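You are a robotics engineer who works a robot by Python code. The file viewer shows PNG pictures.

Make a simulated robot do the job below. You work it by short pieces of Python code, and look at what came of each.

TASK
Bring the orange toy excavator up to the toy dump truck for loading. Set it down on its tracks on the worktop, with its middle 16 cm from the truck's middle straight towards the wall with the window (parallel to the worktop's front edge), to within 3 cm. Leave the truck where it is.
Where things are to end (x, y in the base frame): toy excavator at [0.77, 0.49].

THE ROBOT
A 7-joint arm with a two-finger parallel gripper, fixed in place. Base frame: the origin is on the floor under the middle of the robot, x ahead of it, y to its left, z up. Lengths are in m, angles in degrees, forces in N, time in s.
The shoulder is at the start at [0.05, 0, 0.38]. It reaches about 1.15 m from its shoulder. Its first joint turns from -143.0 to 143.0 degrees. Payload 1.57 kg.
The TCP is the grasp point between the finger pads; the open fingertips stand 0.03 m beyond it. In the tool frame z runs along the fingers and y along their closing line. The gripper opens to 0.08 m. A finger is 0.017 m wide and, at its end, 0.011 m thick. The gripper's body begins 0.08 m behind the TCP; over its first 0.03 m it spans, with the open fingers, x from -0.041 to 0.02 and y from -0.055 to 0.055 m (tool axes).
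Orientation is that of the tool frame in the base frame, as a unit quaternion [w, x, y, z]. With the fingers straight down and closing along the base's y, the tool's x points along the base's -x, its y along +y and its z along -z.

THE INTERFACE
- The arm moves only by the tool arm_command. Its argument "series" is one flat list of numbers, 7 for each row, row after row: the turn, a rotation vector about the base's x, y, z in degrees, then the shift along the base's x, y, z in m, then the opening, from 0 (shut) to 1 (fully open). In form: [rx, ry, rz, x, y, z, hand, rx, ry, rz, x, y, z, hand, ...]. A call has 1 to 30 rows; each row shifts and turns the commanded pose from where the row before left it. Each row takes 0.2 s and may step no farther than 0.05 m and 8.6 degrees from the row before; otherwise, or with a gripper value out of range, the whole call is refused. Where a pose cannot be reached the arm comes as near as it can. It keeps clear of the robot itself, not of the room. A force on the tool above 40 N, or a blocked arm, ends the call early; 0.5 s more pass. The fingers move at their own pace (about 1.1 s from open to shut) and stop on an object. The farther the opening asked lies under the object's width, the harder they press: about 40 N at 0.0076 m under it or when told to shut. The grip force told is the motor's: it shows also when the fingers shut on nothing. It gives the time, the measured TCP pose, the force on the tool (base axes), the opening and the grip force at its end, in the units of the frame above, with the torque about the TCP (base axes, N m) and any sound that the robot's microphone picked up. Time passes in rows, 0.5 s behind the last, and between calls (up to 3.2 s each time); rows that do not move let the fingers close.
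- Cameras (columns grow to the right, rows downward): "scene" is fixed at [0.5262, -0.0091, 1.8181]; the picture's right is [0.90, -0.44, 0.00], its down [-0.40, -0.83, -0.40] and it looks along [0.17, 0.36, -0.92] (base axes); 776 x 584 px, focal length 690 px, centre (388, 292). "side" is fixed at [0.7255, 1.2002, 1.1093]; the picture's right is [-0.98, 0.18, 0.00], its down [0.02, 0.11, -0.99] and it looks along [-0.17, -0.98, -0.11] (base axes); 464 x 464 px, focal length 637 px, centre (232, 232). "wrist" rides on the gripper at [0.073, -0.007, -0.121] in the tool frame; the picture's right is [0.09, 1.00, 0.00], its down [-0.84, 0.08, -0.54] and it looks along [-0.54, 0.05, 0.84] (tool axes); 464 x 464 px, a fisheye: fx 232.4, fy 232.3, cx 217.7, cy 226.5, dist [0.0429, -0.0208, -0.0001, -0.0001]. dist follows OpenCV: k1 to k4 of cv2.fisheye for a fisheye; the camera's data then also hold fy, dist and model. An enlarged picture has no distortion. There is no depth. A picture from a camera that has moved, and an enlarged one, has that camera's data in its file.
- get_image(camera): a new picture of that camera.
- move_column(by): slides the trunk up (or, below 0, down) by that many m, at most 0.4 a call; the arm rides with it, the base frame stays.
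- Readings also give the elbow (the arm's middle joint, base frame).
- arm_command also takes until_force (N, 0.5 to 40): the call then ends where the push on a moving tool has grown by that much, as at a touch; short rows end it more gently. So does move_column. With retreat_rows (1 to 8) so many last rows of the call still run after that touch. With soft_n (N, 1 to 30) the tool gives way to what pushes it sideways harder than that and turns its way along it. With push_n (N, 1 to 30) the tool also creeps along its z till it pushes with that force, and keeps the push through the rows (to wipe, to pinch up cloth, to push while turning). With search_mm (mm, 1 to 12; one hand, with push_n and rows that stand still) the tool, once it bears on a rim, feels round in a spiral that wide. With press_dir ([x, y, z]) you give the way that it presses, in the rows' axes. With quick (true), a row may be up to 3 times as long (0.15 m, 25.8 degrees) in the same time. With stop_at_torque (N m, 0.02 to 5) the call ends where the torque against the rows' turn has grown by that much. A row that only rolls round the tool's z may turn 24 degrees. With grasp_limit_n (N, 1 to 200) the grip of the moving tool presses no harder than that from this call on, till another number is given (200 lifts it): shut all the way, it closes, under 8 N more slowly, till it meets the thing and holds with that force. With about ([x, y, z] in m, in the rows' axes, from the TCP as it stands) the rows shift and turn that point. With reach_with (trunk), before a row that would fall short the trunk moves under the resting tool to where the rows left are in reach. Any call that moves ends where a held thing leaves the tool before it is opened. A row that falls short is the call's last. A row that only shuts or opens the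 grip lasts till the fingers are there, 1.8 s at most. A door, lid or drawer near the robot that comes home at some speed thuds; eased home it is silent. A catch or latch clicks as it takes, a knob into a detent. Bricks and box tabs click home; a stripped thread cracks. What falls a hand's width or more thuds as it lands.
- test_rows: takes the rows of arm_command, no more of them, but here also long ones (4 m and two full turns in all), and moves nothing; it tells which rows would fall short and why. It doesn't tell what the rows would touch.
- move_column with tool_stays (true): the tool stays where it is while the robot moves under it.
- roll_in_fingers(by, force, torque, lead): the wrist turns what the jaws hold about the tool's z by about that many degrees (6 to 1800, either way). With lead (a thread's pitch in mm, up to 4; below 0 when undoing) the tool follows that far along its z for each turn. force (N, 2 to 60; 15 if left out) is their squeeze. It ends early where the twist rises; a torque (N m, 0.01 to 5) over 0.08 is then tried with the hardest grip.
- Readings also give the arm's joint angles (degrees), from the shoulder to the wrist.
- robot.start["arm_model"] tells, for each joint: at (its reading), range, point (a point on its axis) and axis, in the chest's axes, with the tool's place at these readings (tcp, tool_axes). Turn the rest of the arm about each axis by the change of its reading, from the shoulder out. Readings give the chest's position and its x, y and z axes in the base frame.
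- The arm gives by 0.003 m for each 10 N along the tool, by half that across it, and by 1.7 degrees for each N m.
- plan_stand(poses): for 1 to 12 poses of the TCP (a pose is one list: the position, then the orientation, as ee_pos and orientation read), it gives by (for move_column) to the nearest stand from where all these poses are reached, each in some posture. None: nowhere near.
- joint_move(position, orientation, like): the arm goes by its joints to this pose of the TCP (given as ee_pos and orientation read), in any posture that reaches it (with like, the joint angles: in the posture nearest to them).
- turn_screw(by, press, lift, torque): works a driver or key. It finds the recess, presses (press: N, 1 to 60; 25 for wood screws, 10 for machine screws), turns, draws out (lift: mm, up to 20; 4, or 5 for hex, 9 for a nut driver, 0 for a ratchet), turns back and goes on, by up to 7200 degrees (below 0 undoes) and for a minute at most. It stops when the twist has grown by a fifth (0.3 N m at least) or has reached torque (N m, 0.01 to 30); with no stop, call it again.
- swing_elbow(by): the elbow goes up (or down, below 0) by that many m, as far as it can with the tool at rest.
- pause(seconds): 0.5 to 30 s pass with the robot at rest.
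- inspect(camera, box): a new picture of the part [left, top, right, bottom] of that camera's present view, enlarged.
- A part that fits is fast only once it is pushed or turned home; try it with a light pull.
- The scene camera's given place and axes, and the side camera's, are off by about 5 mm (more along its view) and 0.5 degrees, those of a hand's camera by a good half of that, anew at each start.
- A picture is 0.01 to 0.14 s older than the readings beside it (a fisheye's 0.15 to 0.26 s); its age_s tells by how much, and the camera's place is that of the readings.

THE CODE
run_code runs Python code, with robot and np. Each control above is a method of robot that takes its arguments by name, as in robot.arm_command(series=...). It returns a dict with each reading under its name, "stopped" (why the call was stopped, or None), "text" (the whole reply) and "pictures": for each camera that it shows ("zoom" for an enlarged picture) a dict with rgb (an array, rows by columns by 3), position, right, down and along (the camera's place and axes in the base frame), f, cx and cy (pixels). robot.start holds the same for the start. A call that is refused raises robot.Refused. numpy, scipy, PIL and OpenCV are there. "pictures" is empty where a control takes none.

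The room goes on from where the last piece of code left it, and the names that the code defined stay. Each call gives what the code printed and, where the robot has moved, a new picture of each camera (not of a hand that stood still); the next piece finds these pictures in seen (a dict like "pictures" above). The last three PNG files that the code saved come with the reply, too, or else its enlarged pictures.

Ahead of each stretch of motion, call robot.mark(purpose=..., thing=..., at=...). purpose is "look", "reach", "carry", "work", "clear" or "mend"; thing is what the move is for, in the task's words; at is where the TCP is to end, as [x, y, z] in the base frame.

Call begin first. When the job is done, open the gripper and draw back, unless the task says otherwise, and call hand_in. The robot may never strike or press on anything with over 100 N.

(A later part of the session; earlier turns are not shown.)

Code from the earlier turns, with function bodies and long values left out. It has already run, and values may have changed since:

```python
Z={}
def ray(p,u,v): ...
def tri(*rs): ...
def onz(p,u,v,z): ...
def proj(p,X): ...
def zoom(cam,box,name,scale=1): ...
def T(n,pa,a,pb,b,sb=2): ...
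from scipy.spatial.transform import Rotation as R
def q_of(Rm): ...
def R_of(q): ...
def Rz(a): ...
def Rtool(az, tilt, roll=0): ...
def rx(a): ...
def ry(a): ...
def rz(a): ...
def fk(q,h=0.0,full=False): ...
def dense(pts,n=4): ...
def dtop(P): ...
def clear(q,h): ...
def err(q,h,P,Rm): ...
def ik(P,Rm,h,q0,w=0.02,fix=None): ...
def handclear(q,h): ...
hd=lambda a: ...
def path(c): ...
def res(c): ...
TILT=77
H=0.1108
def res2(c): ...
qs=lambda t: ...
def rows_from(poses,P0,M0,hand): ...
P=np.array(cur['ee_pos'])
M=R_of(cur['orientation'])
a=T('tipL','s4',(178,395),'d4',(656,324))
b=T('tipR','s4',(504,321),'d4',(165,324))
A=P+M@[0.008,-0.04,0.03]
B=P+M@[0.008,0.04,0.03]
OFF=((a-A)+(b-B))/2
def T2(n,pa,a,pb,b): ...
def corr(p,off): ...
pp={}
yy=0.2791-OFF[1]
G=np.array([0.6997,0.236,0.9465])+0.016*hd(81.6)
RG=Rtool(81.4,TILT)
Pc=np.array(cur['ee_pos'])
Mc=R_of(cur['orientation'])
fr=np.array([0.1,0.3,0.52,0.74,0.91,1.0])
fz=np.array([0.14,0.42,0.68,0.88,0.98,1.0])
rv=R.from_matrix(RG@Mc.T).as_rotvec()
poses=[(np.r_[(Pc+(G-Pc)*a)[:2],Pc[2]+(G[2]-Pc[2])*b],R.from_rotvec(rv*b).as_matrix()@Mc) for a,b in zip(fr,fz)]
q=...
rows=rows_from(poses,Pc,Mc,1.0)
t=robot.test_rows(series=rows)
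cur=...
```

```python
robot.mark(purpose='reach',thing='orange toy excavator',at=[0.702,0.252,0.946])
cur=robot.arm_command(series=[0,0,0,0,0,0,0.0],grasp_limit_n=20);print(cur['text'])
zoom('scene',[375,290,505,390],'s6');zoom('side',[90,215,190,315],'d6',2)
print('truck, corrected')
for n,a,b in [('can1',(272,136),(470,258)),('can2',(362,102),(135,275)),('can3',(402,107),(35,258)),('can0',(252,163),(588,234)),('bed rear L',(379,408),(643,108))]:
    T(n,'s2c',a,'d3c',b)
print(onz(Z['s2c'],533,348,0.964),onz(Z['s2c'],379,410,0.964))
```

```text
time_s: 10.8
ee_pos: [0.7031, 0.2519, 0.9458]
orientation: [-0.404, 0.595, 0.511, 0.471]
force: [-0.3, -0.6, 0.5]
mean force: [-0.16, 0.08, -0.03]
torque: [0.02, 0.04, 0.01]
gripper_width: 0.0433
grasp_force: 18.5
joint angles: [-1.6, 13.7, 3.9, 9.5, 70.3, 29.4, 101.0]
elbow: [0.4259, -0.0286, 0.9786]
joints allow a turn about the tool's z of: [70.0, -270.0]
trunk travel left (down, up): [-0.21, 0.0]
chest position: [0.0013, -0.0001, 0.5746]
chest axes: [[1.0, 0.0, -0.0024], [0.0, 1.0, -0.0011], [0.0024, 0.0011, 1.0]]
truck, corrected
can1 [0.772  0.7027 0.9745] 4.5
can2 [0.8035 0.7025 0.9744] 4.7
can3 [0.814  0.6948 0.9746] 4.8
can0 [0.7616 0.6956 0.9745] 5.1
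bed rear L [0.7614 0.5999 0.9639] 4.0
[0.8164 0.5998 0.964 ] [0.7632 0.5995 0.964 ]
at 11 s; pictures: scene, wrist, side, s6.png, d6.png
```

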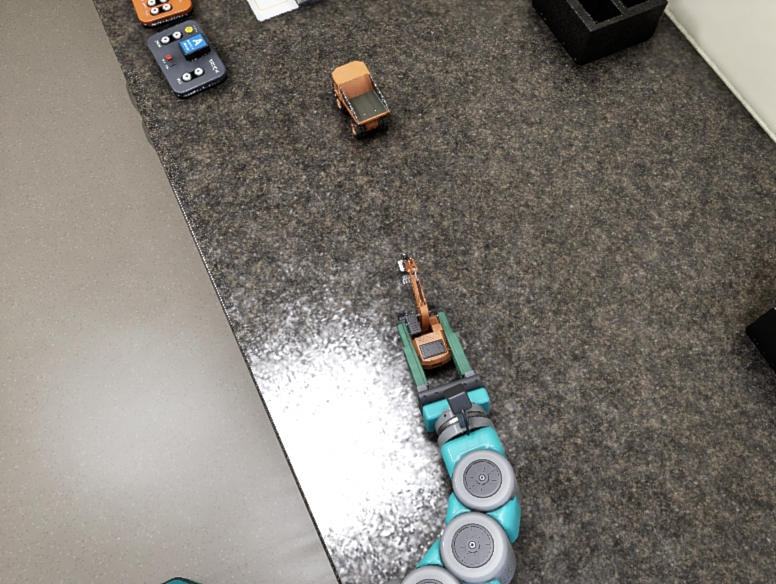

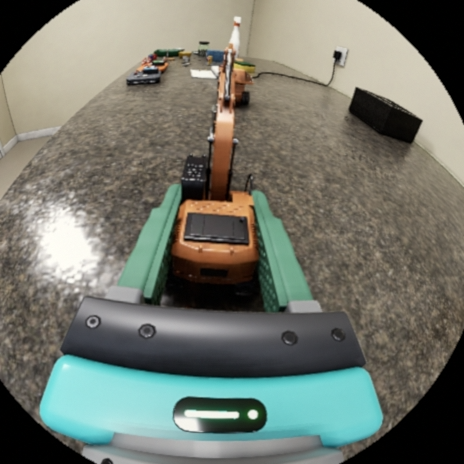

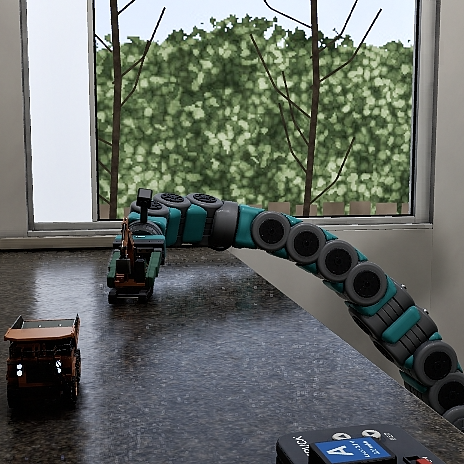

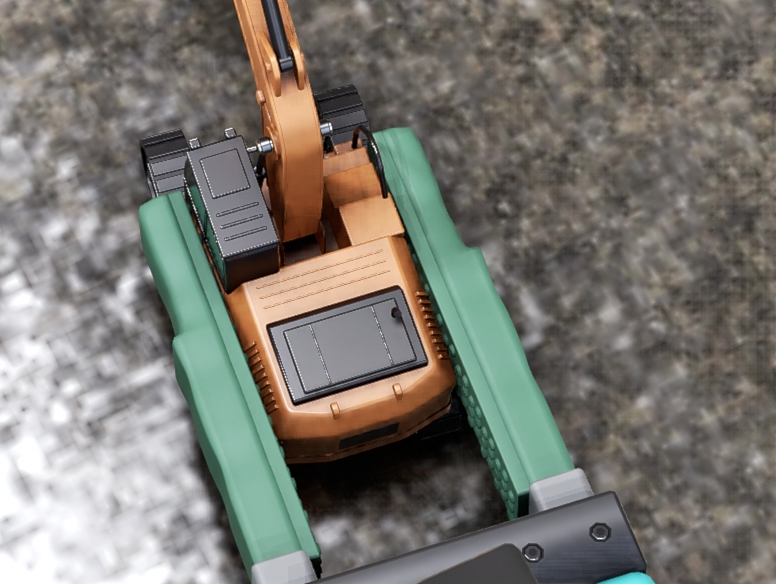

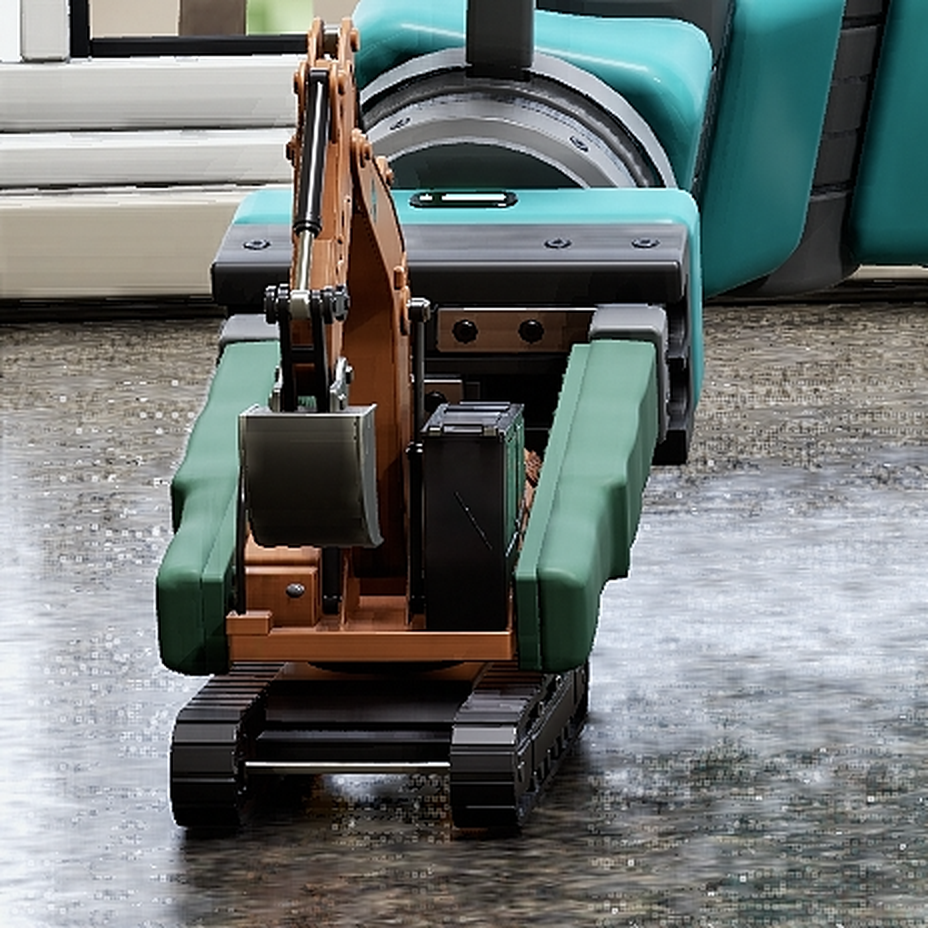

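```python
Pg=np.array(cur['ee_pos']);Mg=R_of(cur['orientation'])
azg=np.degrees(np.arctan2(Mg[1,2],Mg[0,2]));print(azg)
AZP=56
MID=np.array([0.779,0.4915,Pg[2]])
PL=MID-0.028*hd(AZP)
fr=np.array([0.0,0.025,0.09,0.19,0.31,0.44,0.57,0.70,0.81,0.9,0.96,0.99,1.0])
up=np.array([0.008,0.02,0.027,0.03,0.03,0.03,0.03,0.029,0.026,0.021,0.015,0.011,0.009])
fa=np.array([0.0,0.05,0.14,0.26,0.39,0.52,0.65,0.77,0.87,0.94,0.98,1.0,1.0])
poses=[(Pg+(PL-Pg)*a+[0,0,u],Rz((AZP-azg)*b)@Mg) for a,u,b in zip(fr,up,fa)]
q=np.array(cur['joint angles'])
for Pp,Mm in poses+[(PL,poses[-1][1])]:
    q,e=ik(Pp,Mm,H,q,w=0.05);print(Pp,q.round(1),round(e,2),round(clear(q,H)[0],3))
rows=rows_from(poses,Pg,Mg,0.0)
t=robot.test_rows(series=rows+[0,0,0,0,0,-0.012,0]);print(t['text'])
if t['text'].startswith('every row'):
    robot.mark(purpose='carry',thing='orange toy excavator',at=[round(float(v),3) for v in PL])
    cur=robot.arm_command(series=rows);print(cur['text']);print(PL)
    zoom('scene',[290,50,490,250],'s7');zoom('side',[0,215,180,395],'d7',2);zoom('wrist',[60,40,280,260],'w7',2)
```

```text
81.27808468009326
[0.7031 0.2519 0.9538] [ -1.5  14.1   3.7   8.8  70.5  29.7 103.1] 0.0 0.075
[0.7046 0.2573 0.9658] [ -1.8  14.    3.4   8.3  70.4  29.2 105.4] 0.0 0.08
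[0.7085 0.2714 0.9728] [ -2.7  13.7   2.9   8.5  70.   28.  106.8] 0.0 0.087
[0.7145 0.293  0.9758] [ -4.2  13.2   2.1   9.   69.4  26.1 107.9] 0.0 0.093
[0.7218 0.319  0.9758] [ -6.   12.9   1.2   9.4  69.   24.  109.3] 0.0 0.096
[0.7296 0.3471 0.9758] [ -7.8  12.9   0.1   9.5  68.3  21.9 111.7] 0.0 0.098
[0.7374 0.3752 0.9758] [ -9.5  13.1  -1.2   9.2  67.   19.8 115.2] 0.0 0.097
[0.7453 0.4034 0.9748] [-11.   13.6  -2.4   8.5  64.6  18.1 119.9] 0.0 0.093
[0.7519 0.4272 0.9718] [-12.3  14.1  -3.4   7.8  61.7  16.6 124.6] 0.0 0.087
[0.7573 0.4466 0.9668] [-13.4  14.7  -4.1   7.2  58.6  15.6 128.7] 0.0 0.079
[0.7609 0.4596 0.9608] [-14.2  15.1  -4.5   6.8  56.7  15.  131. ] 0.0 0.073
[0.7627 0.4661 0.9568] [-14.6  15.4  -4.7   6.7  55.9  14.6 131.9] 0.0 0.069
[0.7633 0.4683 0.9548] [-14.8  15.4  -4.8   6.7  55.8  14.6 132. ] 0.0 0.067
[0.7633 0.4683 0.9458] [-14.7  15.2  -4.9   7.5  58.2  14.1 129. ] 0.0 0.066
every row is in reach
time_s: 14.0
ee_pos: [0.7647, 0.466, 0.9576]
orientation: [-0.292, 0.69, 0.368, 0.55]
force: [3.2, -2.4, 4.4]
torque: [-0.14, 0.01, 0.05]
gripper_width: 0.0414
grasp_force: 18.3
joint angles: [-5.9, 15.4, -9.7, 5.7, 60.7, 14.6, 134.8]
elbow: [0.4196, 0.1443, 0.9569]
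joints allow a turn about the tool's z of: [40.0, -330.0]
trunk travel left (down, up): [-0.21, 0.0]
chest position: [0.003, 0.0009, 0.575]
chest axes: [[1.0, -0.0002, -0.0022], [0.0002, 1.0, -0.0017], [0.0022, 0.0017, 1.0]]
[0.7633 0.4683 0.9458]
at 14 s; pictures: scene, wrist, side, s7.png, d7.png, w7.png
```

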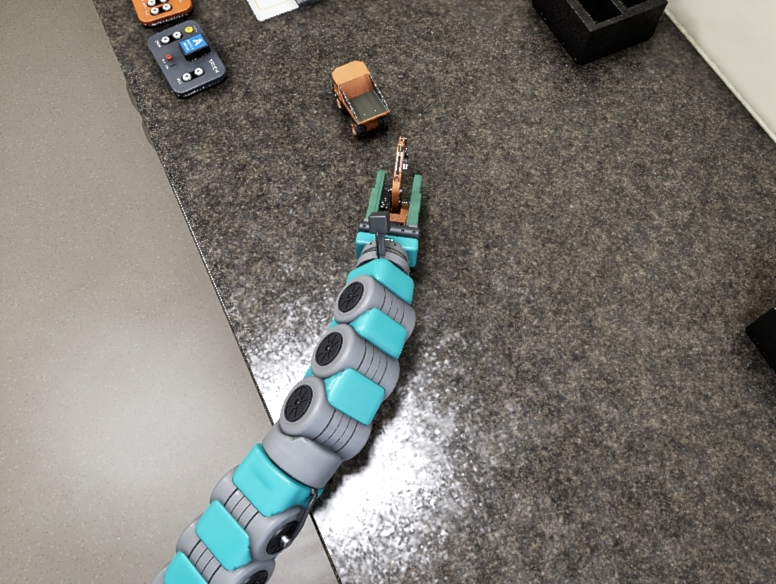

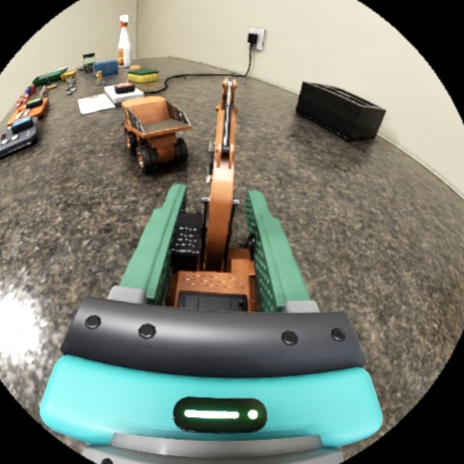

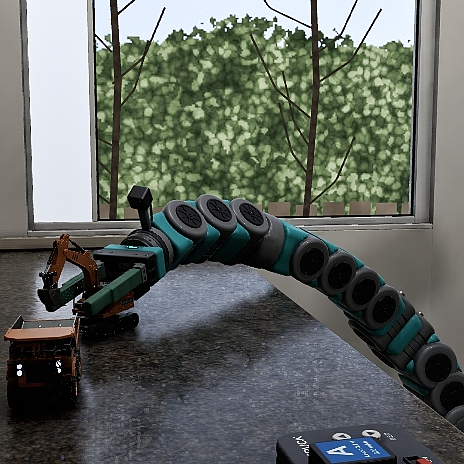

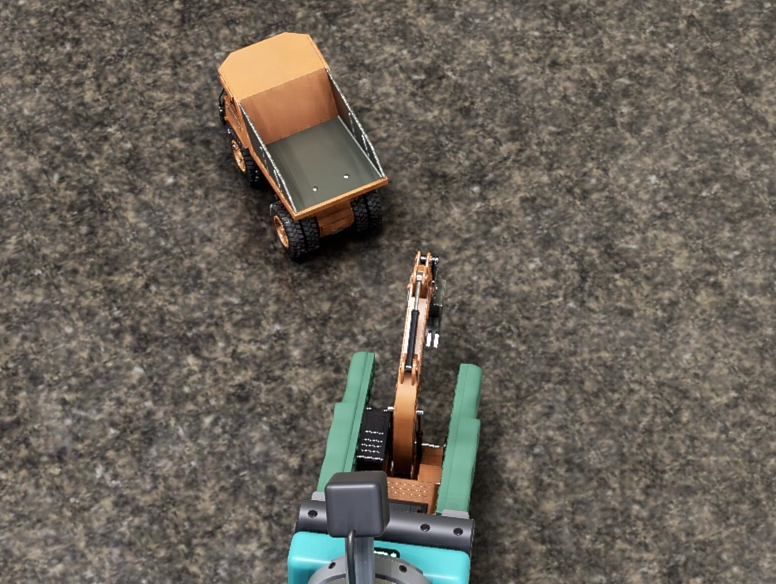

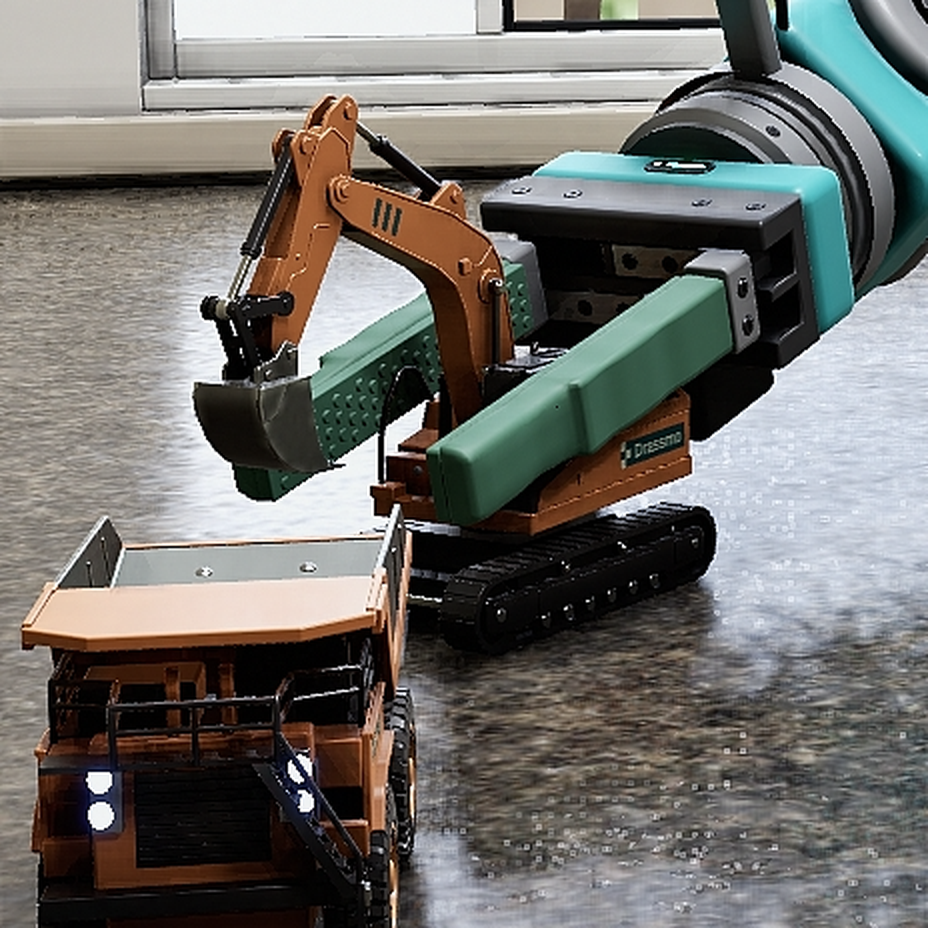

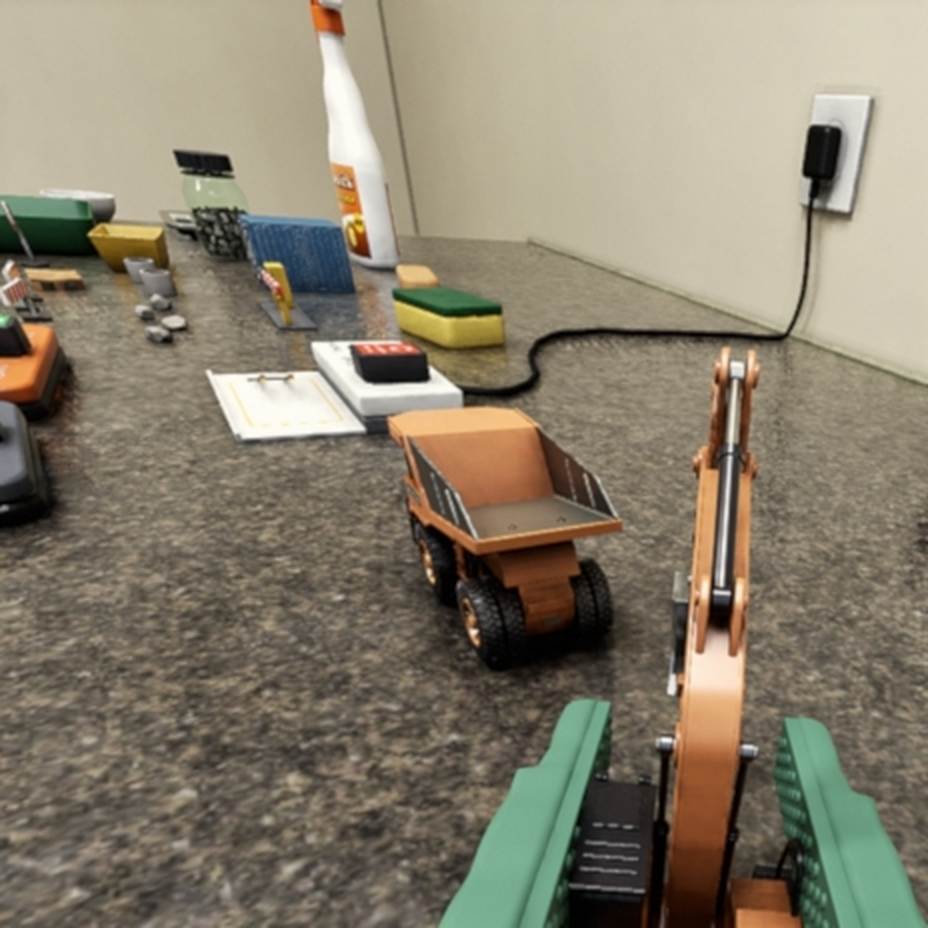

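```python
q=np.array(cur['joint angles']);print('clear',clear(q,H),fk(q,H)[0])
zoom('scene',[350,125,450,240],'s8');zoom('side',[55,265,155,365],'d8',2);zoom('side',[200,180,400,380],'a8',2)
for k in ['s7','d7','s8','d8']: Z[k+'c']=corr(Z[k],OFF)
T('top','s7c',(427,256),'d7c',(338,100));T('top0','s1c',(320,62),'d1c',(196,53),1)
T('pinL','s7c',(391,409),'d7c',(497,288))
print(onz(Z['d7c'],490/2,652/2,0.9095),onz(Z['d7c'],700/2,578/2,0.9095))
P=np.array(cur['ee_pos']);M=R_of(cur['orientation']);print(M)
```

```text
clear (np.float64(0.06734109328297767), np.float64(0.3098)) [0.7605 0.4644 0.9648]
top [0.7835 0.5009 1.0351] 11.0
top0 [0.7119 0.3325 1.0368] 2.3
pinL [0.7493 0.4617 0.9861] 3.1
[0.7501 0.4898 0.9095] [0.703  0.4336 0.9095]
[[ 0.1235  0.8296  0.5445]
 [ 0.1868 -0.5583  0.8083]
 [ 0.9746  0.0018 -0.2239]]
at 14 s; pictures: s8.png, d8.png, a8.png
```

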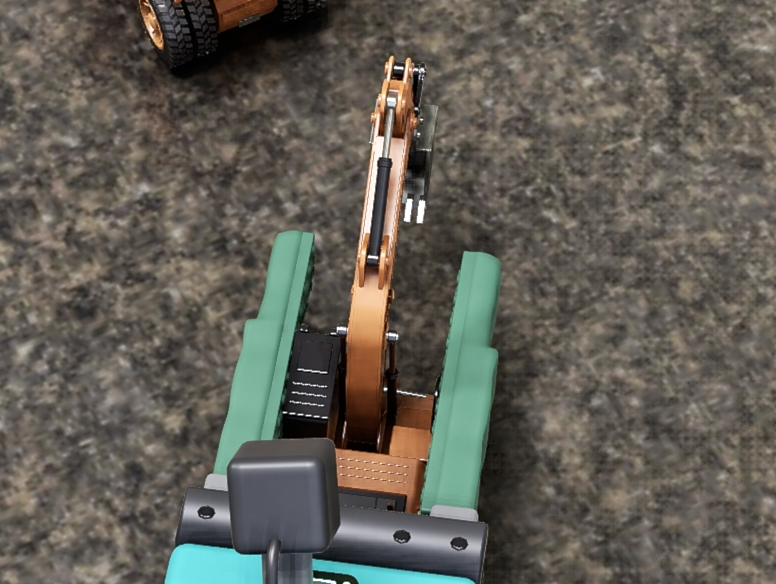

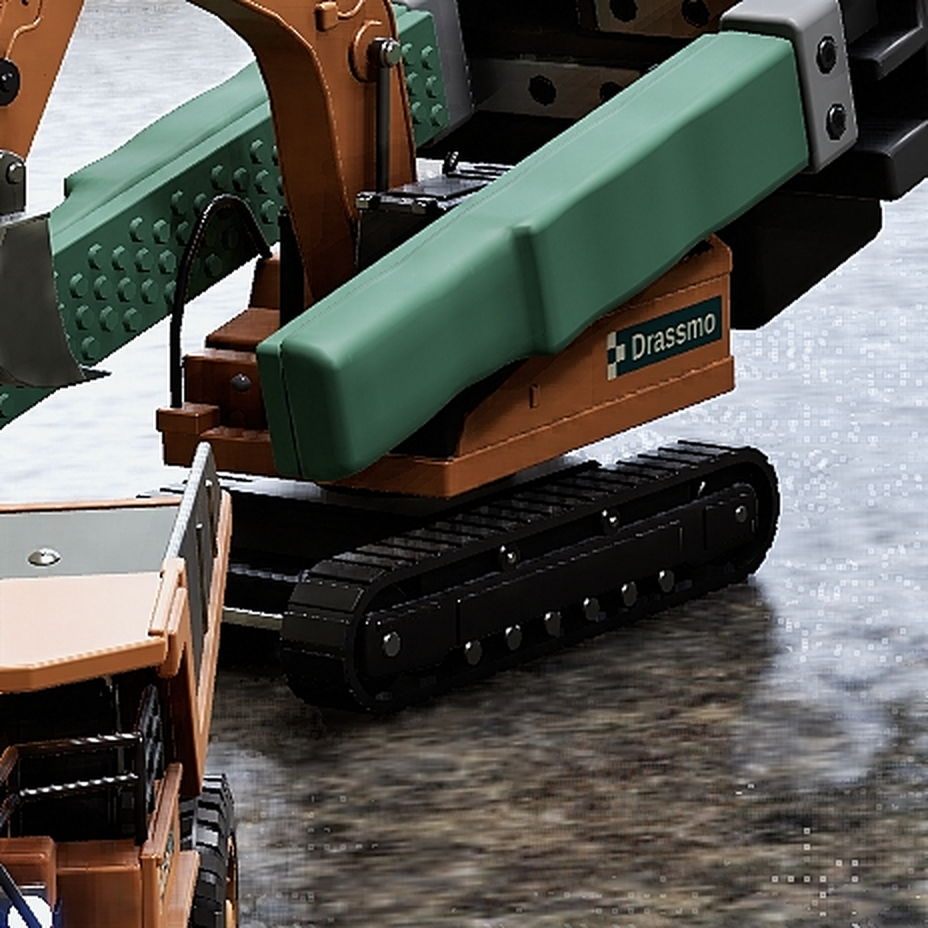

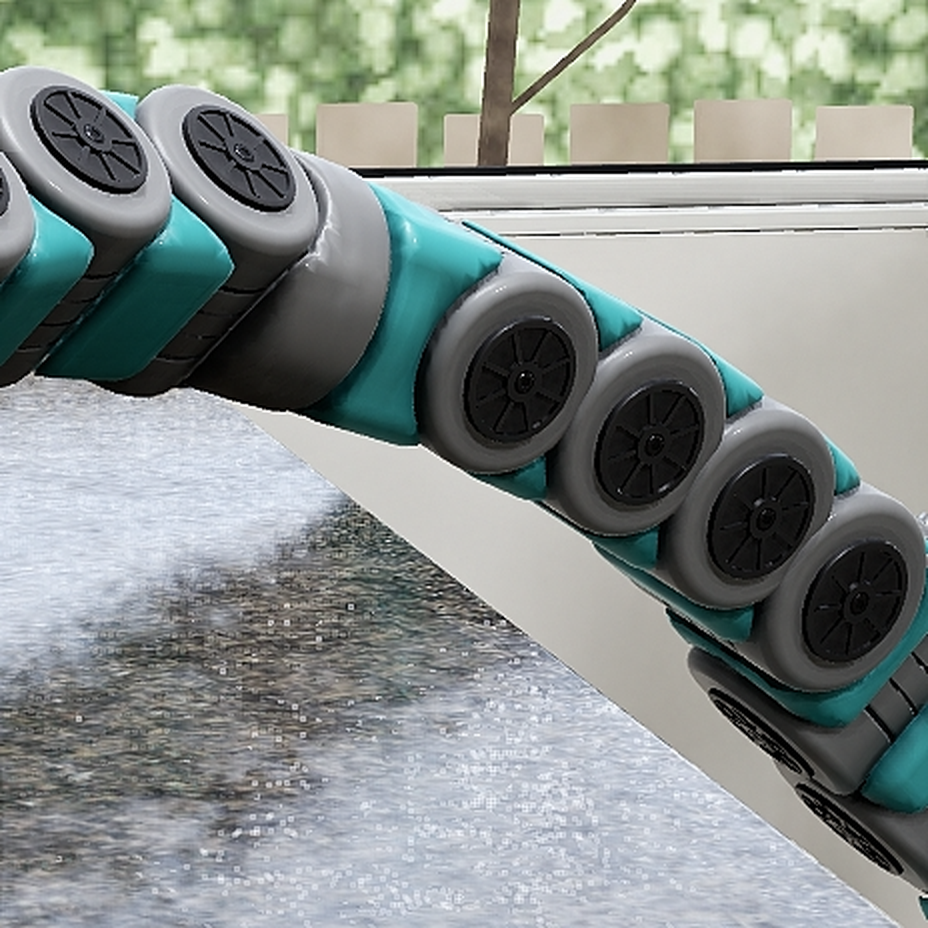

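```python
pin=T('pinL','s8c',(341,330),'d8c',(388,52))
c1=T('cab light L','s8c',(301,331),'d8c',(424,205))
zoom('wrist',[140,150,300,320],'w8',2)
print('pin rel TCP',(pin-P)@hd(56),(pin-P)@hd(-34))
for az in [56,53,50,47]:
    for dz in [0,0.012]:
        out=[]
        for q3 in [-6,-10,-14]:
            Pp=np.array([0.779,0.4915,0.944+dz])-0.017*hd(az)+[-0.004,-0.0015,0.007]
            qq,e=ik(Pp,Rtool(az,77),H,q,fix=(2,q3));out.append((float(round(e,1)),float(round(clear(qq,H)[0],3))))
        print(az,dz,out)
# truck by the wrist camera and the scene camera
for n,a,b in [('bed rear L',(379,408),(477,545)),('bed rear R',(533,346),(621,522)),('screw1',(412,363),(513,526)),('screw2',(465,342),(561,519)),('can0',(252,163),(388,416))]:
    T2(n,'s2c',a,'w7',b);print('   wrist only',onz(Z['w7'],b[0]/2,b[1]/2,{'b':0.964,'s':0.9615,'c':0.9745}[n[0]]))
```

```text
pinL [0.7489 0.4618 0.9864] 3.2
cab light L [0.7439 0.476  0.9694] 2.0
pin rel TCP -0.012297942568906074 -0.010741217629101914
56 0 [(0.0, 0.06), (0.0, 0.054), (0.0, 0.041)]
56 0.012 [(0.0, 0.06), (0.0, 0.051), (0.0, 0.029)]
53 0 [(0.0, 0.069), (0.0, 0.065), (0.0, 0.055)]
53 0.012 [(0.0, 0.071), (0.0, 0.064), (0.0, 0.052)]
50 0 [(0.0, 0.077), (0.0, 0.072), (0.0, 0.065)]
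50 0.012 [(0.0, 0.079), (0.0, 0.074), (0.0, 0.065)]
47 0 [(0.0, 0.077), (0.0, 0.077), (0.0, 0.072)]
47 0.012 [(0.0, 0.086), (0.0, 0.082), (0.0, 0.074)]
bed rear L [0.7649 0.606  0.9559] 1.8
   wrist only [0.7588 0.588  0.964 ]
bed rear R [0.8193 0.606  0.9562] 0.2
   wrist only [0.8099 0.5887 0.964 ]
screw1 [0.7819 0.6174 0.9555] 1.3
   wrist only [0.7764 0.6035 0.9615]
screw2 [0.8006 0.6175 0.9554] 1.0
   wrist only [0.7941 0.6036 0.9615]
can0 [0.7643 0.6997 0.9703] 2.3
   wrist only [0.7599 0.6836 0.9745]
at 14 s; pictures: w8.png
```

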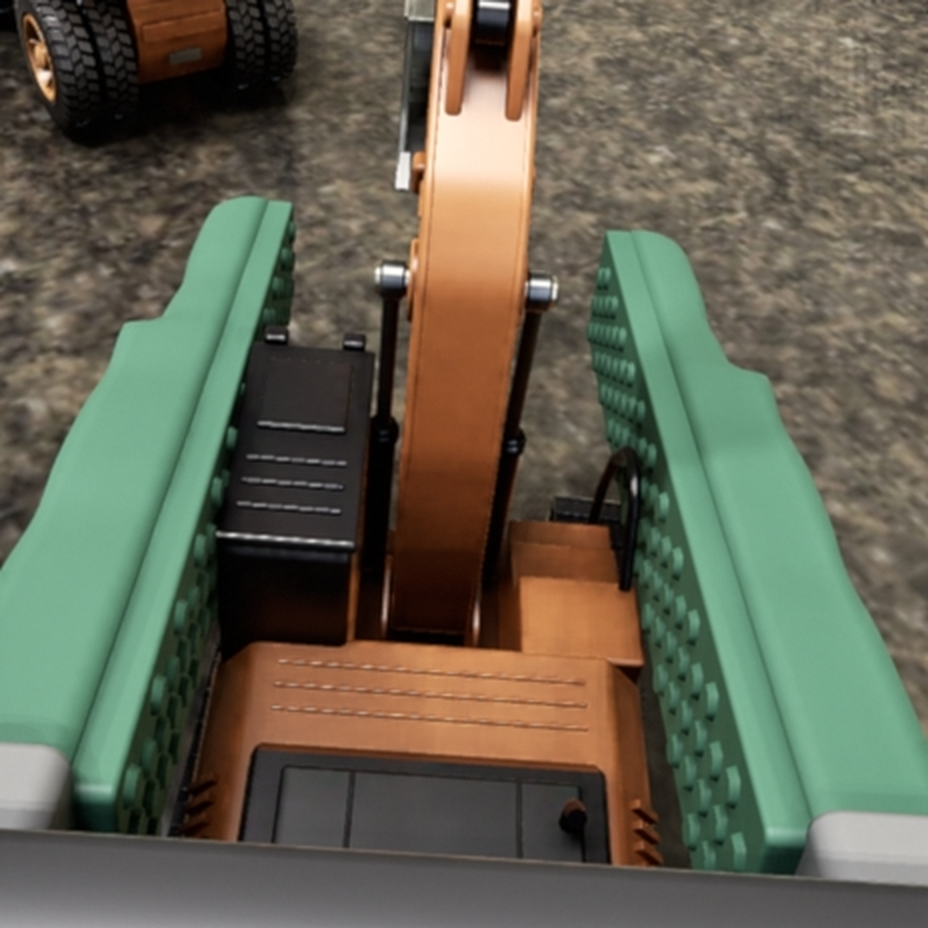

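```python
G2=P-0.024*hd(56);G2[2]=0.944
robot.mark(purpose='mend',thing='orange toy excavator',at=[round(float(v),3) for v in G2])
cur=robot.arm_command(series=[0,0,0,0,0,0,0.82]);print(cur['text'])
P1=np.array(cur['ee_pos'])
G2=P1-0.024*hd(56);G2[2]=0.944
d=G2-P1
rows=[]
for a in (0.3,0.45,0.25): rows+=[0,0,0,*map(float,d*a),0.82]
cur=robot.arm_command(series=rows);print(cur['text'],G2)
zoom('scene',[350,125,450,240],'s9');zoom('side',[55,265,155,365],'d9',2);zoom('wrist',[130,130,310,310],'w9',2)
```

```text
time_s: 15.8
ee_pos: [0.765, 0.4658, 0.9581]
orientation: [-0.291, 0.691, 0.367, 0.55]
force: [-0.6, 0.6, 0.2]
mean force: [-0.07, -0.21, -0.32]
torque: [0.02, 0.0, -0.02]
gripper_width: 0.0656
grasp_force: 0.1
joint angles: [-6.0, 15.4, -9.6, 5.7, 60.4, 14.7, 135.0]
elbow: [0.417, 0.1444, 0.9602]
joints allow a turn about the tool's z of: [40.0, -330.0]
trunk travel left (down, up): [-0.21, 0.0]
chest position: [0.0031, 0.0013, 0.575]
chest axes: [[1.0, -0.0001, -0.0025], [0.0001, 1.0, -0.0023], [0.0025, 0.0023, 1.0]]
time_s: 16.8
ee_pos: [0.7492, 0.4481, 0.9402]
orientation: [-0.292, 0.691, 0.366, 0.55]
force: [0.7, 0.9, 0.2]
torque: [-0.05, 0.0, -0.02]
gripper_width: 0.0656
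grasp_force: 0.1
joint angles: [-5.7, 12.8, -9.7, 10.2, 74.5, 13.7, 119.5]
elbow: [0.3917, 0.1379, 0.9738]
joints allow a turn about the tool's z of: [50.0, -340.0]
trunk travel left (down, up): [-0.21, 0.0]
chest position: [0.003, 0.0013, 0.575]
chest axes: [[1.0, 0.0, -0.0023], [0.0, 1.0, -0.0022], [0.0023, 0.0022, 1.0]] [0.7516 0.4459 0.944 ]
at 17 s; pictures: scene, wrist, side, s9.png, d9.png, w9.png
```

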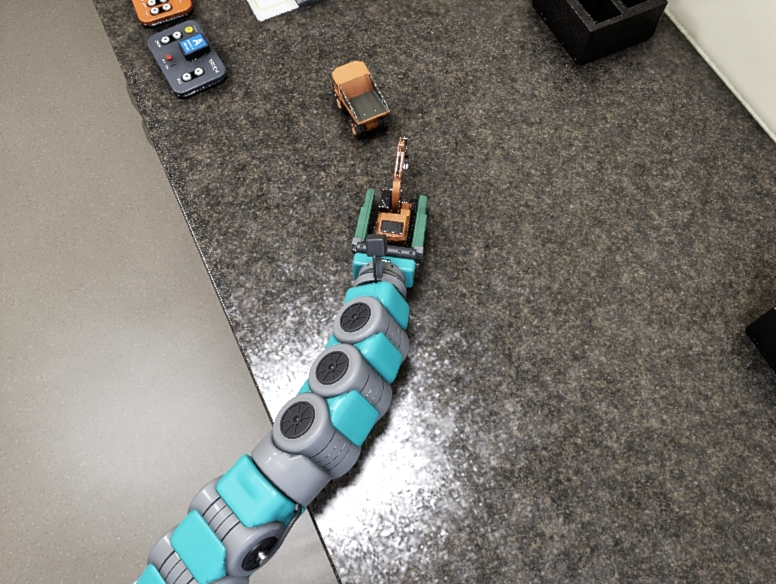

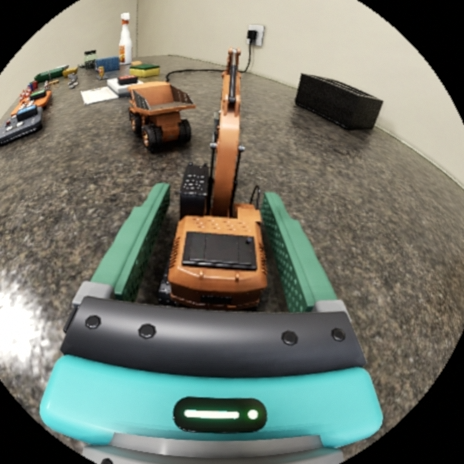

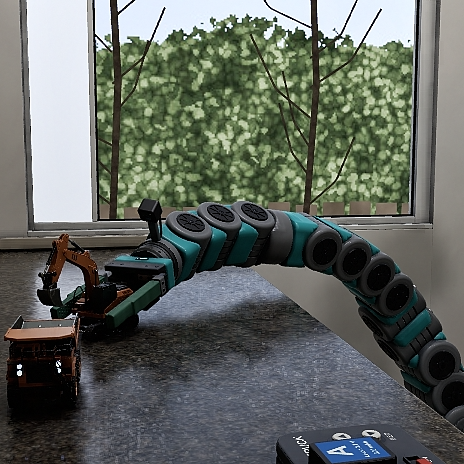

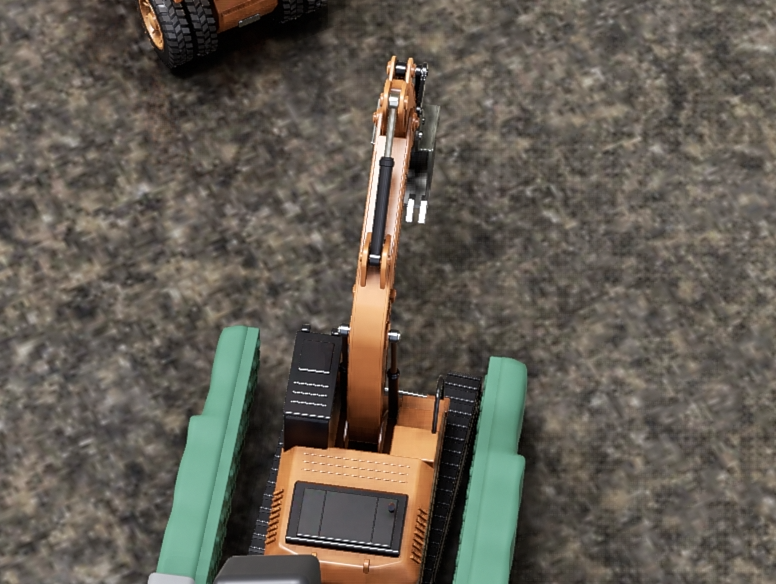

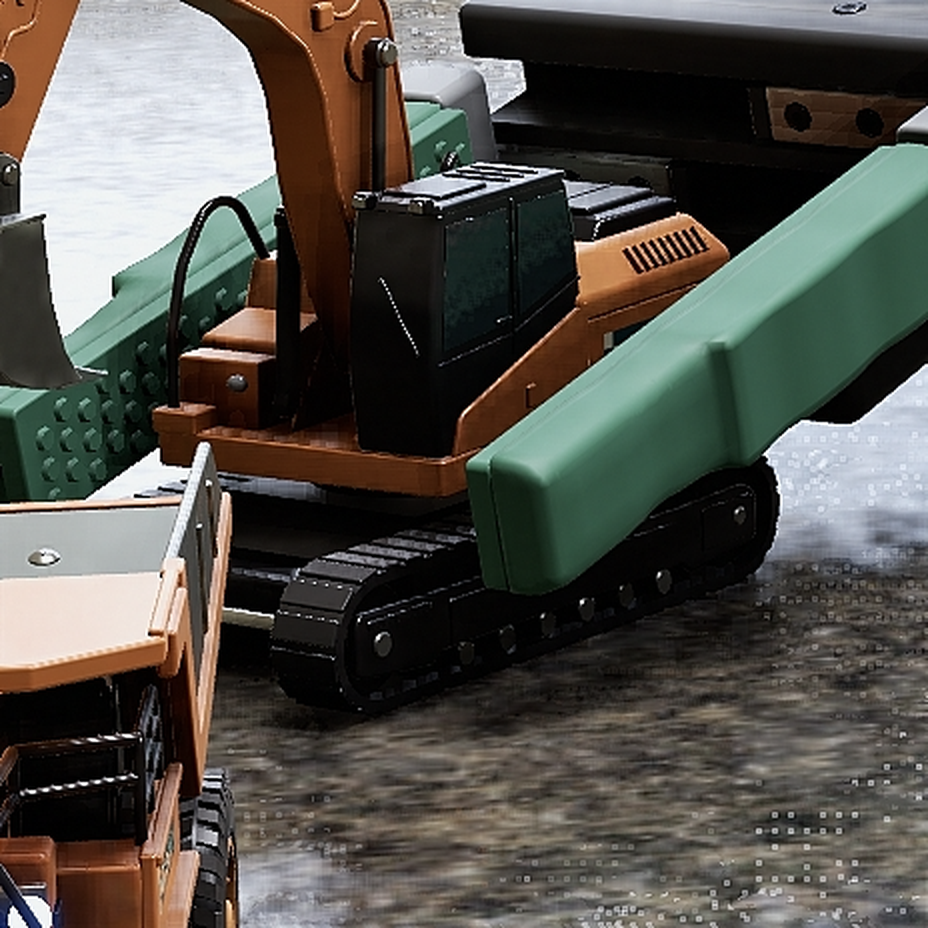

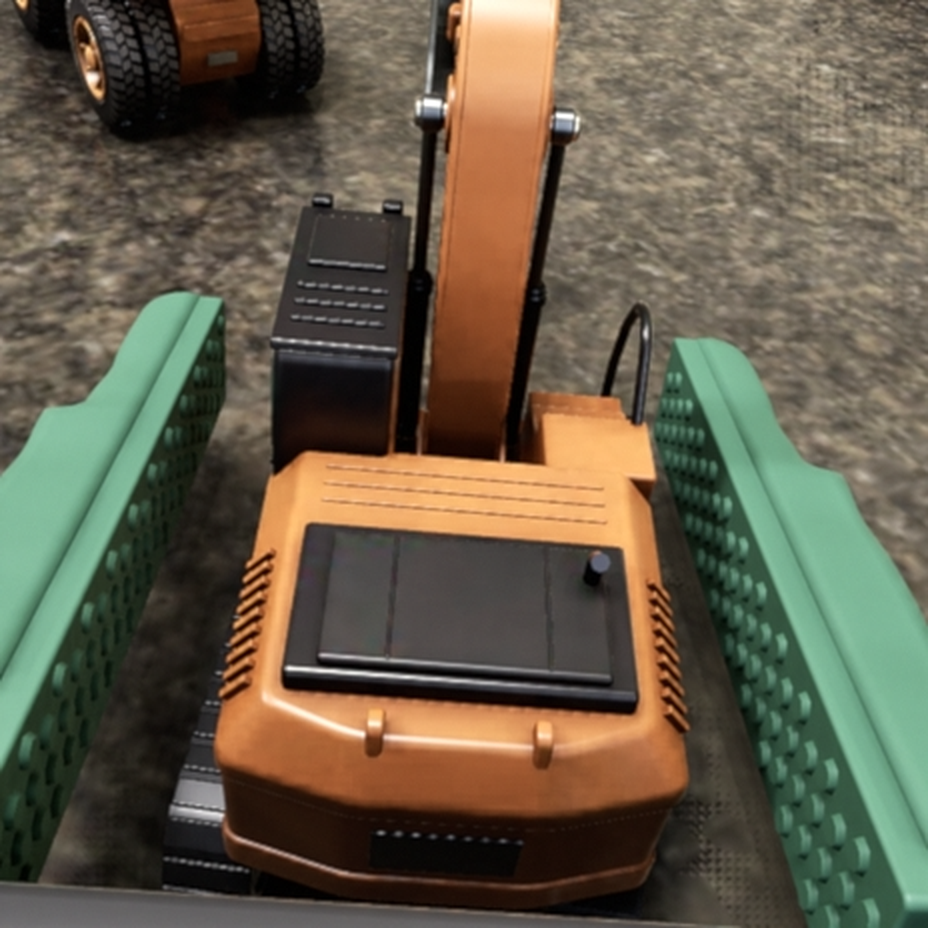

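```python
for k in ['s9','d9']: Z[k+'c']=corr(Z[k],OFF)
P=np.array(cur['ee_pos']);M=R_of(cur['orientation'])
tl=T('tipL top inner','s9c',(259,328),'d9c',(468,460));print('expected',P+M@[0.008,-0.0338,0.03])
pin=T('pinL','s9c',(343,330),'d9c',(385,52))
cl=T('cab rl','s9c',(284,411),'d9c',(563,170))
hrl=T2('hood RL','s9c',(287,538),'w9',(283,668));hrr=T2('hood RR','s9c',(398,551),'w9',(637,693));hfl=T2('hood FL','s9c',(296,481),'w9',(307,522));hfr=T2('hood FR','s9c',(407,495),'w9',(623,548))
hc=(hrl+hrr+hfl+hfr)/4;print(hc,'along,right',(hc-P)@hd(56),(hc-P)@hd(-34))
a=onz(Z['s9c'],259,328,tl[2]);b=onz(Z['s9c'],489,358,tl[2]);print(a,b,np.linalg.norm(a-b),'mid right',((a+b)/2-P)@hd(-34))
tp=onz(Z['s9c'],402,62,1.037);d=tp-hc;print('heading',np.degrees(np.arctan2(d[1],d[0])))
o,dd=ray(Z['d9c'],484/2,585/2);print('tip lower edge',o+dd*(tl[1]-0.003-o[1])/dd[1])
print('track R front',onz(Z['s9c'],481,378,0.925),'right',(onz(Z['s9c'],481,378,0.925)-P)@hd(-34))
```

```text
tipL top inner [0.7396 0.4973 0.9423] 3.7
expected [0.7386 0.4928 0.9413]
pinL [0.7494 0.4616 0.9864] 3.3
cab rl [0.7277 0.4547 0.9693] 3.2
hood RL [0.7244 0.4448 0.9159] 0.9
hood RR [0.7415 0.4052 0.954 ] 6.2
hood FL [0.7303 0.4496 0.9373] 0.1
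hood FR [0.7536 0.4221 0.9506] 5.5
[0.7374 0.4304 0.9395] along,right -0.02123867657395153 0.0001457497466491684
[0.7415 0.4975 0.9423] [0.7971 0.4592 0.9423] 0.06753301909839156 mid right -0.00023766859793379266
heading 54.700357676911324
tip lower edge [0.7363 0.4943 0.9256]
track R front [0.7973 0.4632 0.925 ] right 0.031471036372611
at 17 s; pictures: none, as the robot has not moved
```

```python
d=0.002*hd(-34)+[0,0,0.0047]
robot.mark(purpose='mend',thing='orange toy excavator',at=[round(float(v),3) for v in P+d])
cur=robot.arm_command(series=[0,0,0,*map(float,d),0.82]);print(cur['ee_pos'],cur['force'])
if 0.943<=cur['ee_pos'][2]<=0.947:
    cur=robot.arm_command(series=[0,0,0,0,0,0,0.0],grasp_limit_n=38);print(cur['text'])
zoom('scene',[350,125,450,240],'s10');zoom('side',[55,265,155,365],'d10',2);zoom('wrist',[130,130,310,310],'w10',2)
```

```text
[0.7498, 0.4467, 0.9459] [-0.9, 0.5, 0.2]
time_s: 19.0
ee_pos: [0.7501, 0.4468, 0.9464]
orientation: [-0.29, 0.692, 0.367, 0.549]
force: [-0.1, -0.4, 1.5]
mean force: [0.04, 0.23, 0.41]
torque: [0.06, -0.04, -0.02]
gripper_width: 0.0432
grasp_force: 39.9
joint angles: [-5.2, 13.1, -9.8, 9.5, 72.0, 14.0, 122.4]
elbow: [0.3941, 0.1357, 0.9755]
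joints allow a turn about the tool's z of: [50.0, -340.0]
trunk travel left (down, up): [-0.21, 0.0]
chest position: [0.0029, 0.0012, 0.5751]
chest axes: [[1.0, 0.0, -0.0022], [0.0, 1.0, -0.0021], [0.0022, 0.0021, 1.0]]
at 19 s; pictures: scene, wrist, side, s10.png, d10.png, w10.png
```

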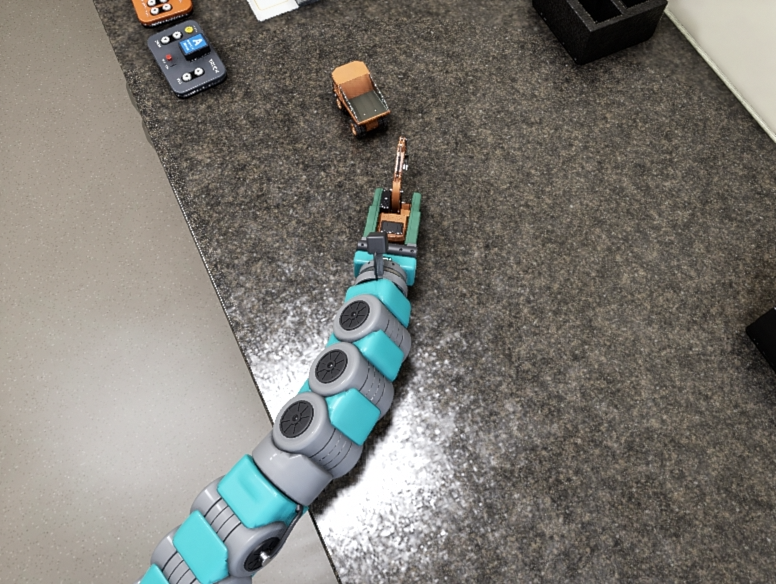

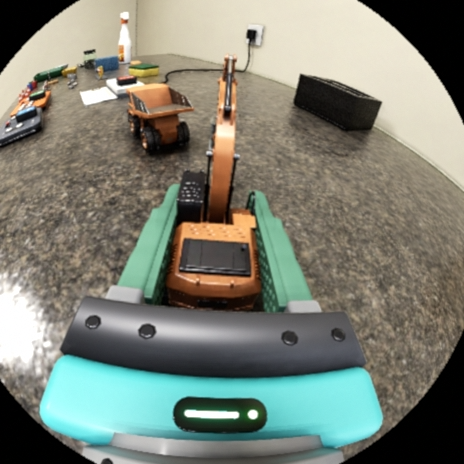

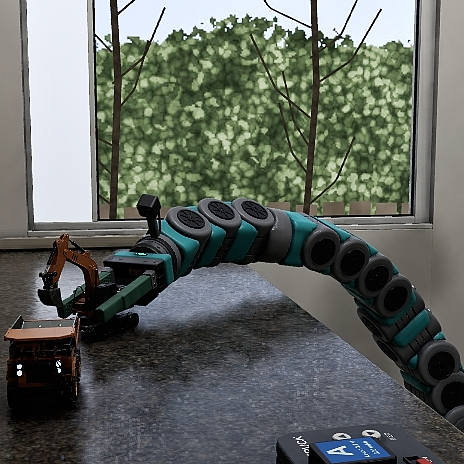

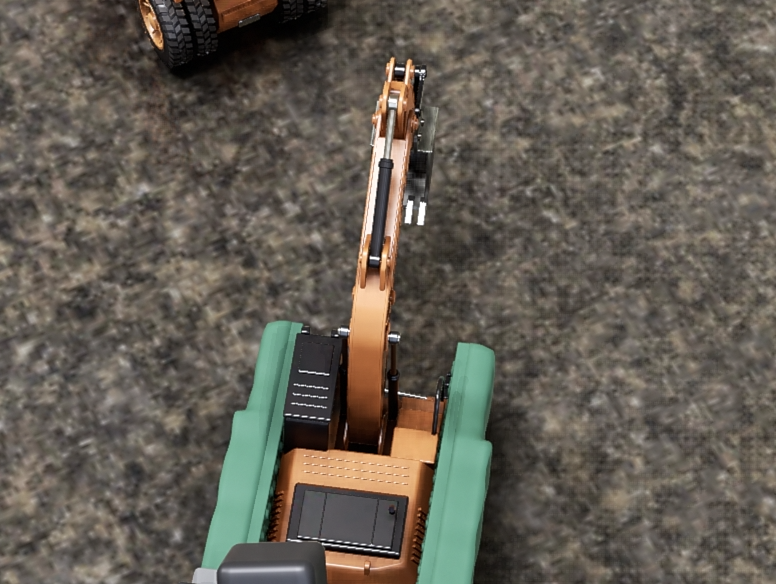

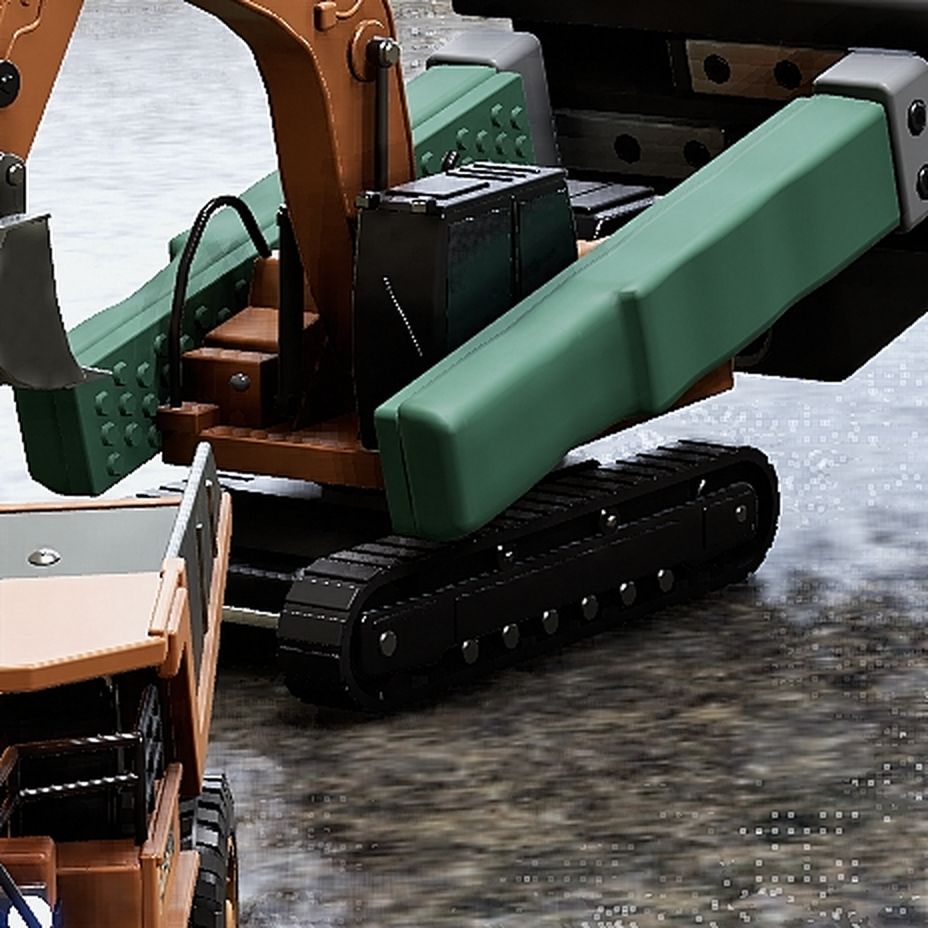

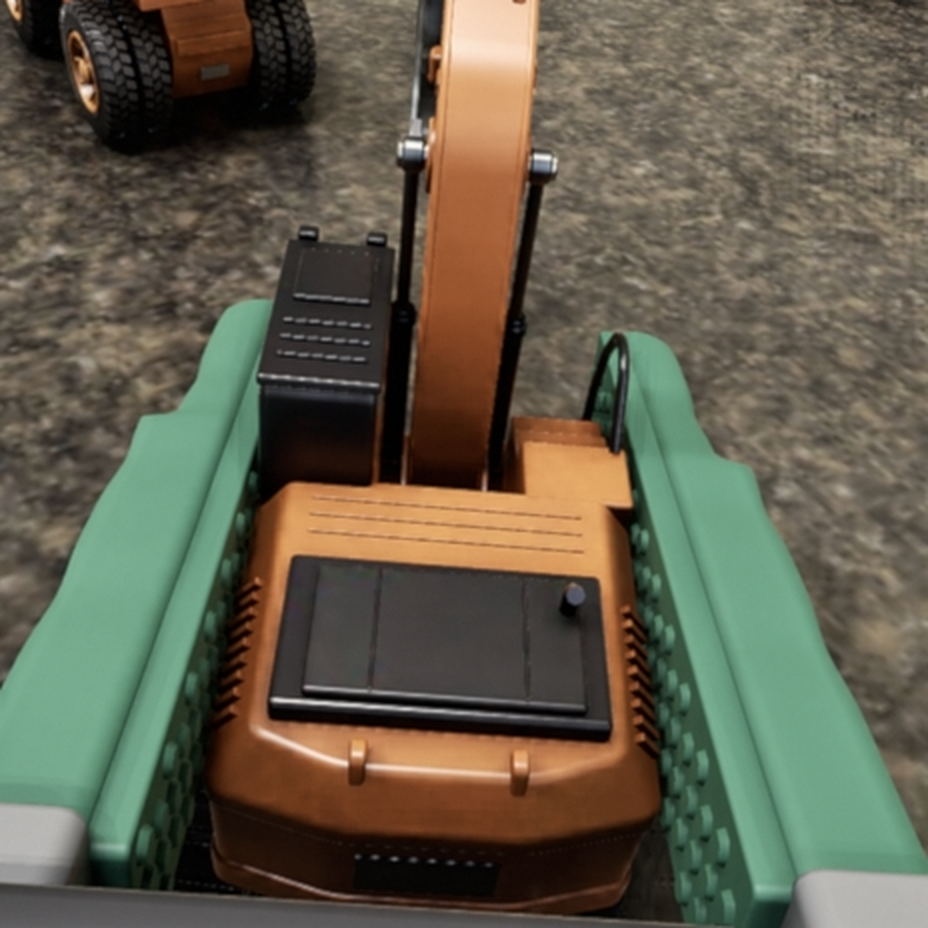

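```python
Pg=np.array(cur['ee_pos']);Mg=R_of(cur['orientation'])
AZP=50
PL=np.array([0.779,0.4915,Pg[2]])-0.017*hd(AZP)
robot.mark(purpose='carry',thing='orange toy excavator',at=[round(float(v),3) for v in PL])
cur=robot.arm_command(series=[0,0,0,0,0,0.004,0, 0,0,0,0,0,0.005,0, 0,0,0,0,0,0.003,0]);print(cur['text'])
zoom('scene',[350,125,450,240],'s11');zoom('side',[55,265,155,365],'d11',2);zoom('wrist',[130,130,310,310],'w11',2)
```

```text
time_s: 20.1
ee_pos: [0.7514, 0.447, 0.9575]
orientation: [-0.29, 0.693, 0.367, 0.549]
force: [0.4, -0.2, -1.1]
torque: [-0.03, -0.02, 0.02]
gripper_width: 0.0432
grasp_force: 40.4
joint angles: [-4.9, 13.4, -9.8, 8.6, 68.7, 14.4, 126.6]
elbow: [0.3963, 0.135, 0.9787]
joints allow a turn about the tool's z of: [40.0, -340.0]
trunk travel left (down, up): [-0.21, 0.0]
chest position: [0.0031, 0.0013, 0.575]
chest axes: [[1.0, 0.0, -0.0024], [0.0, 1.0, -0.0023], [0.0024, 0.0023, 1.0]]
at 20 s; pictures: scene, wrist, side, s11.png, d11.png, w11.png
```

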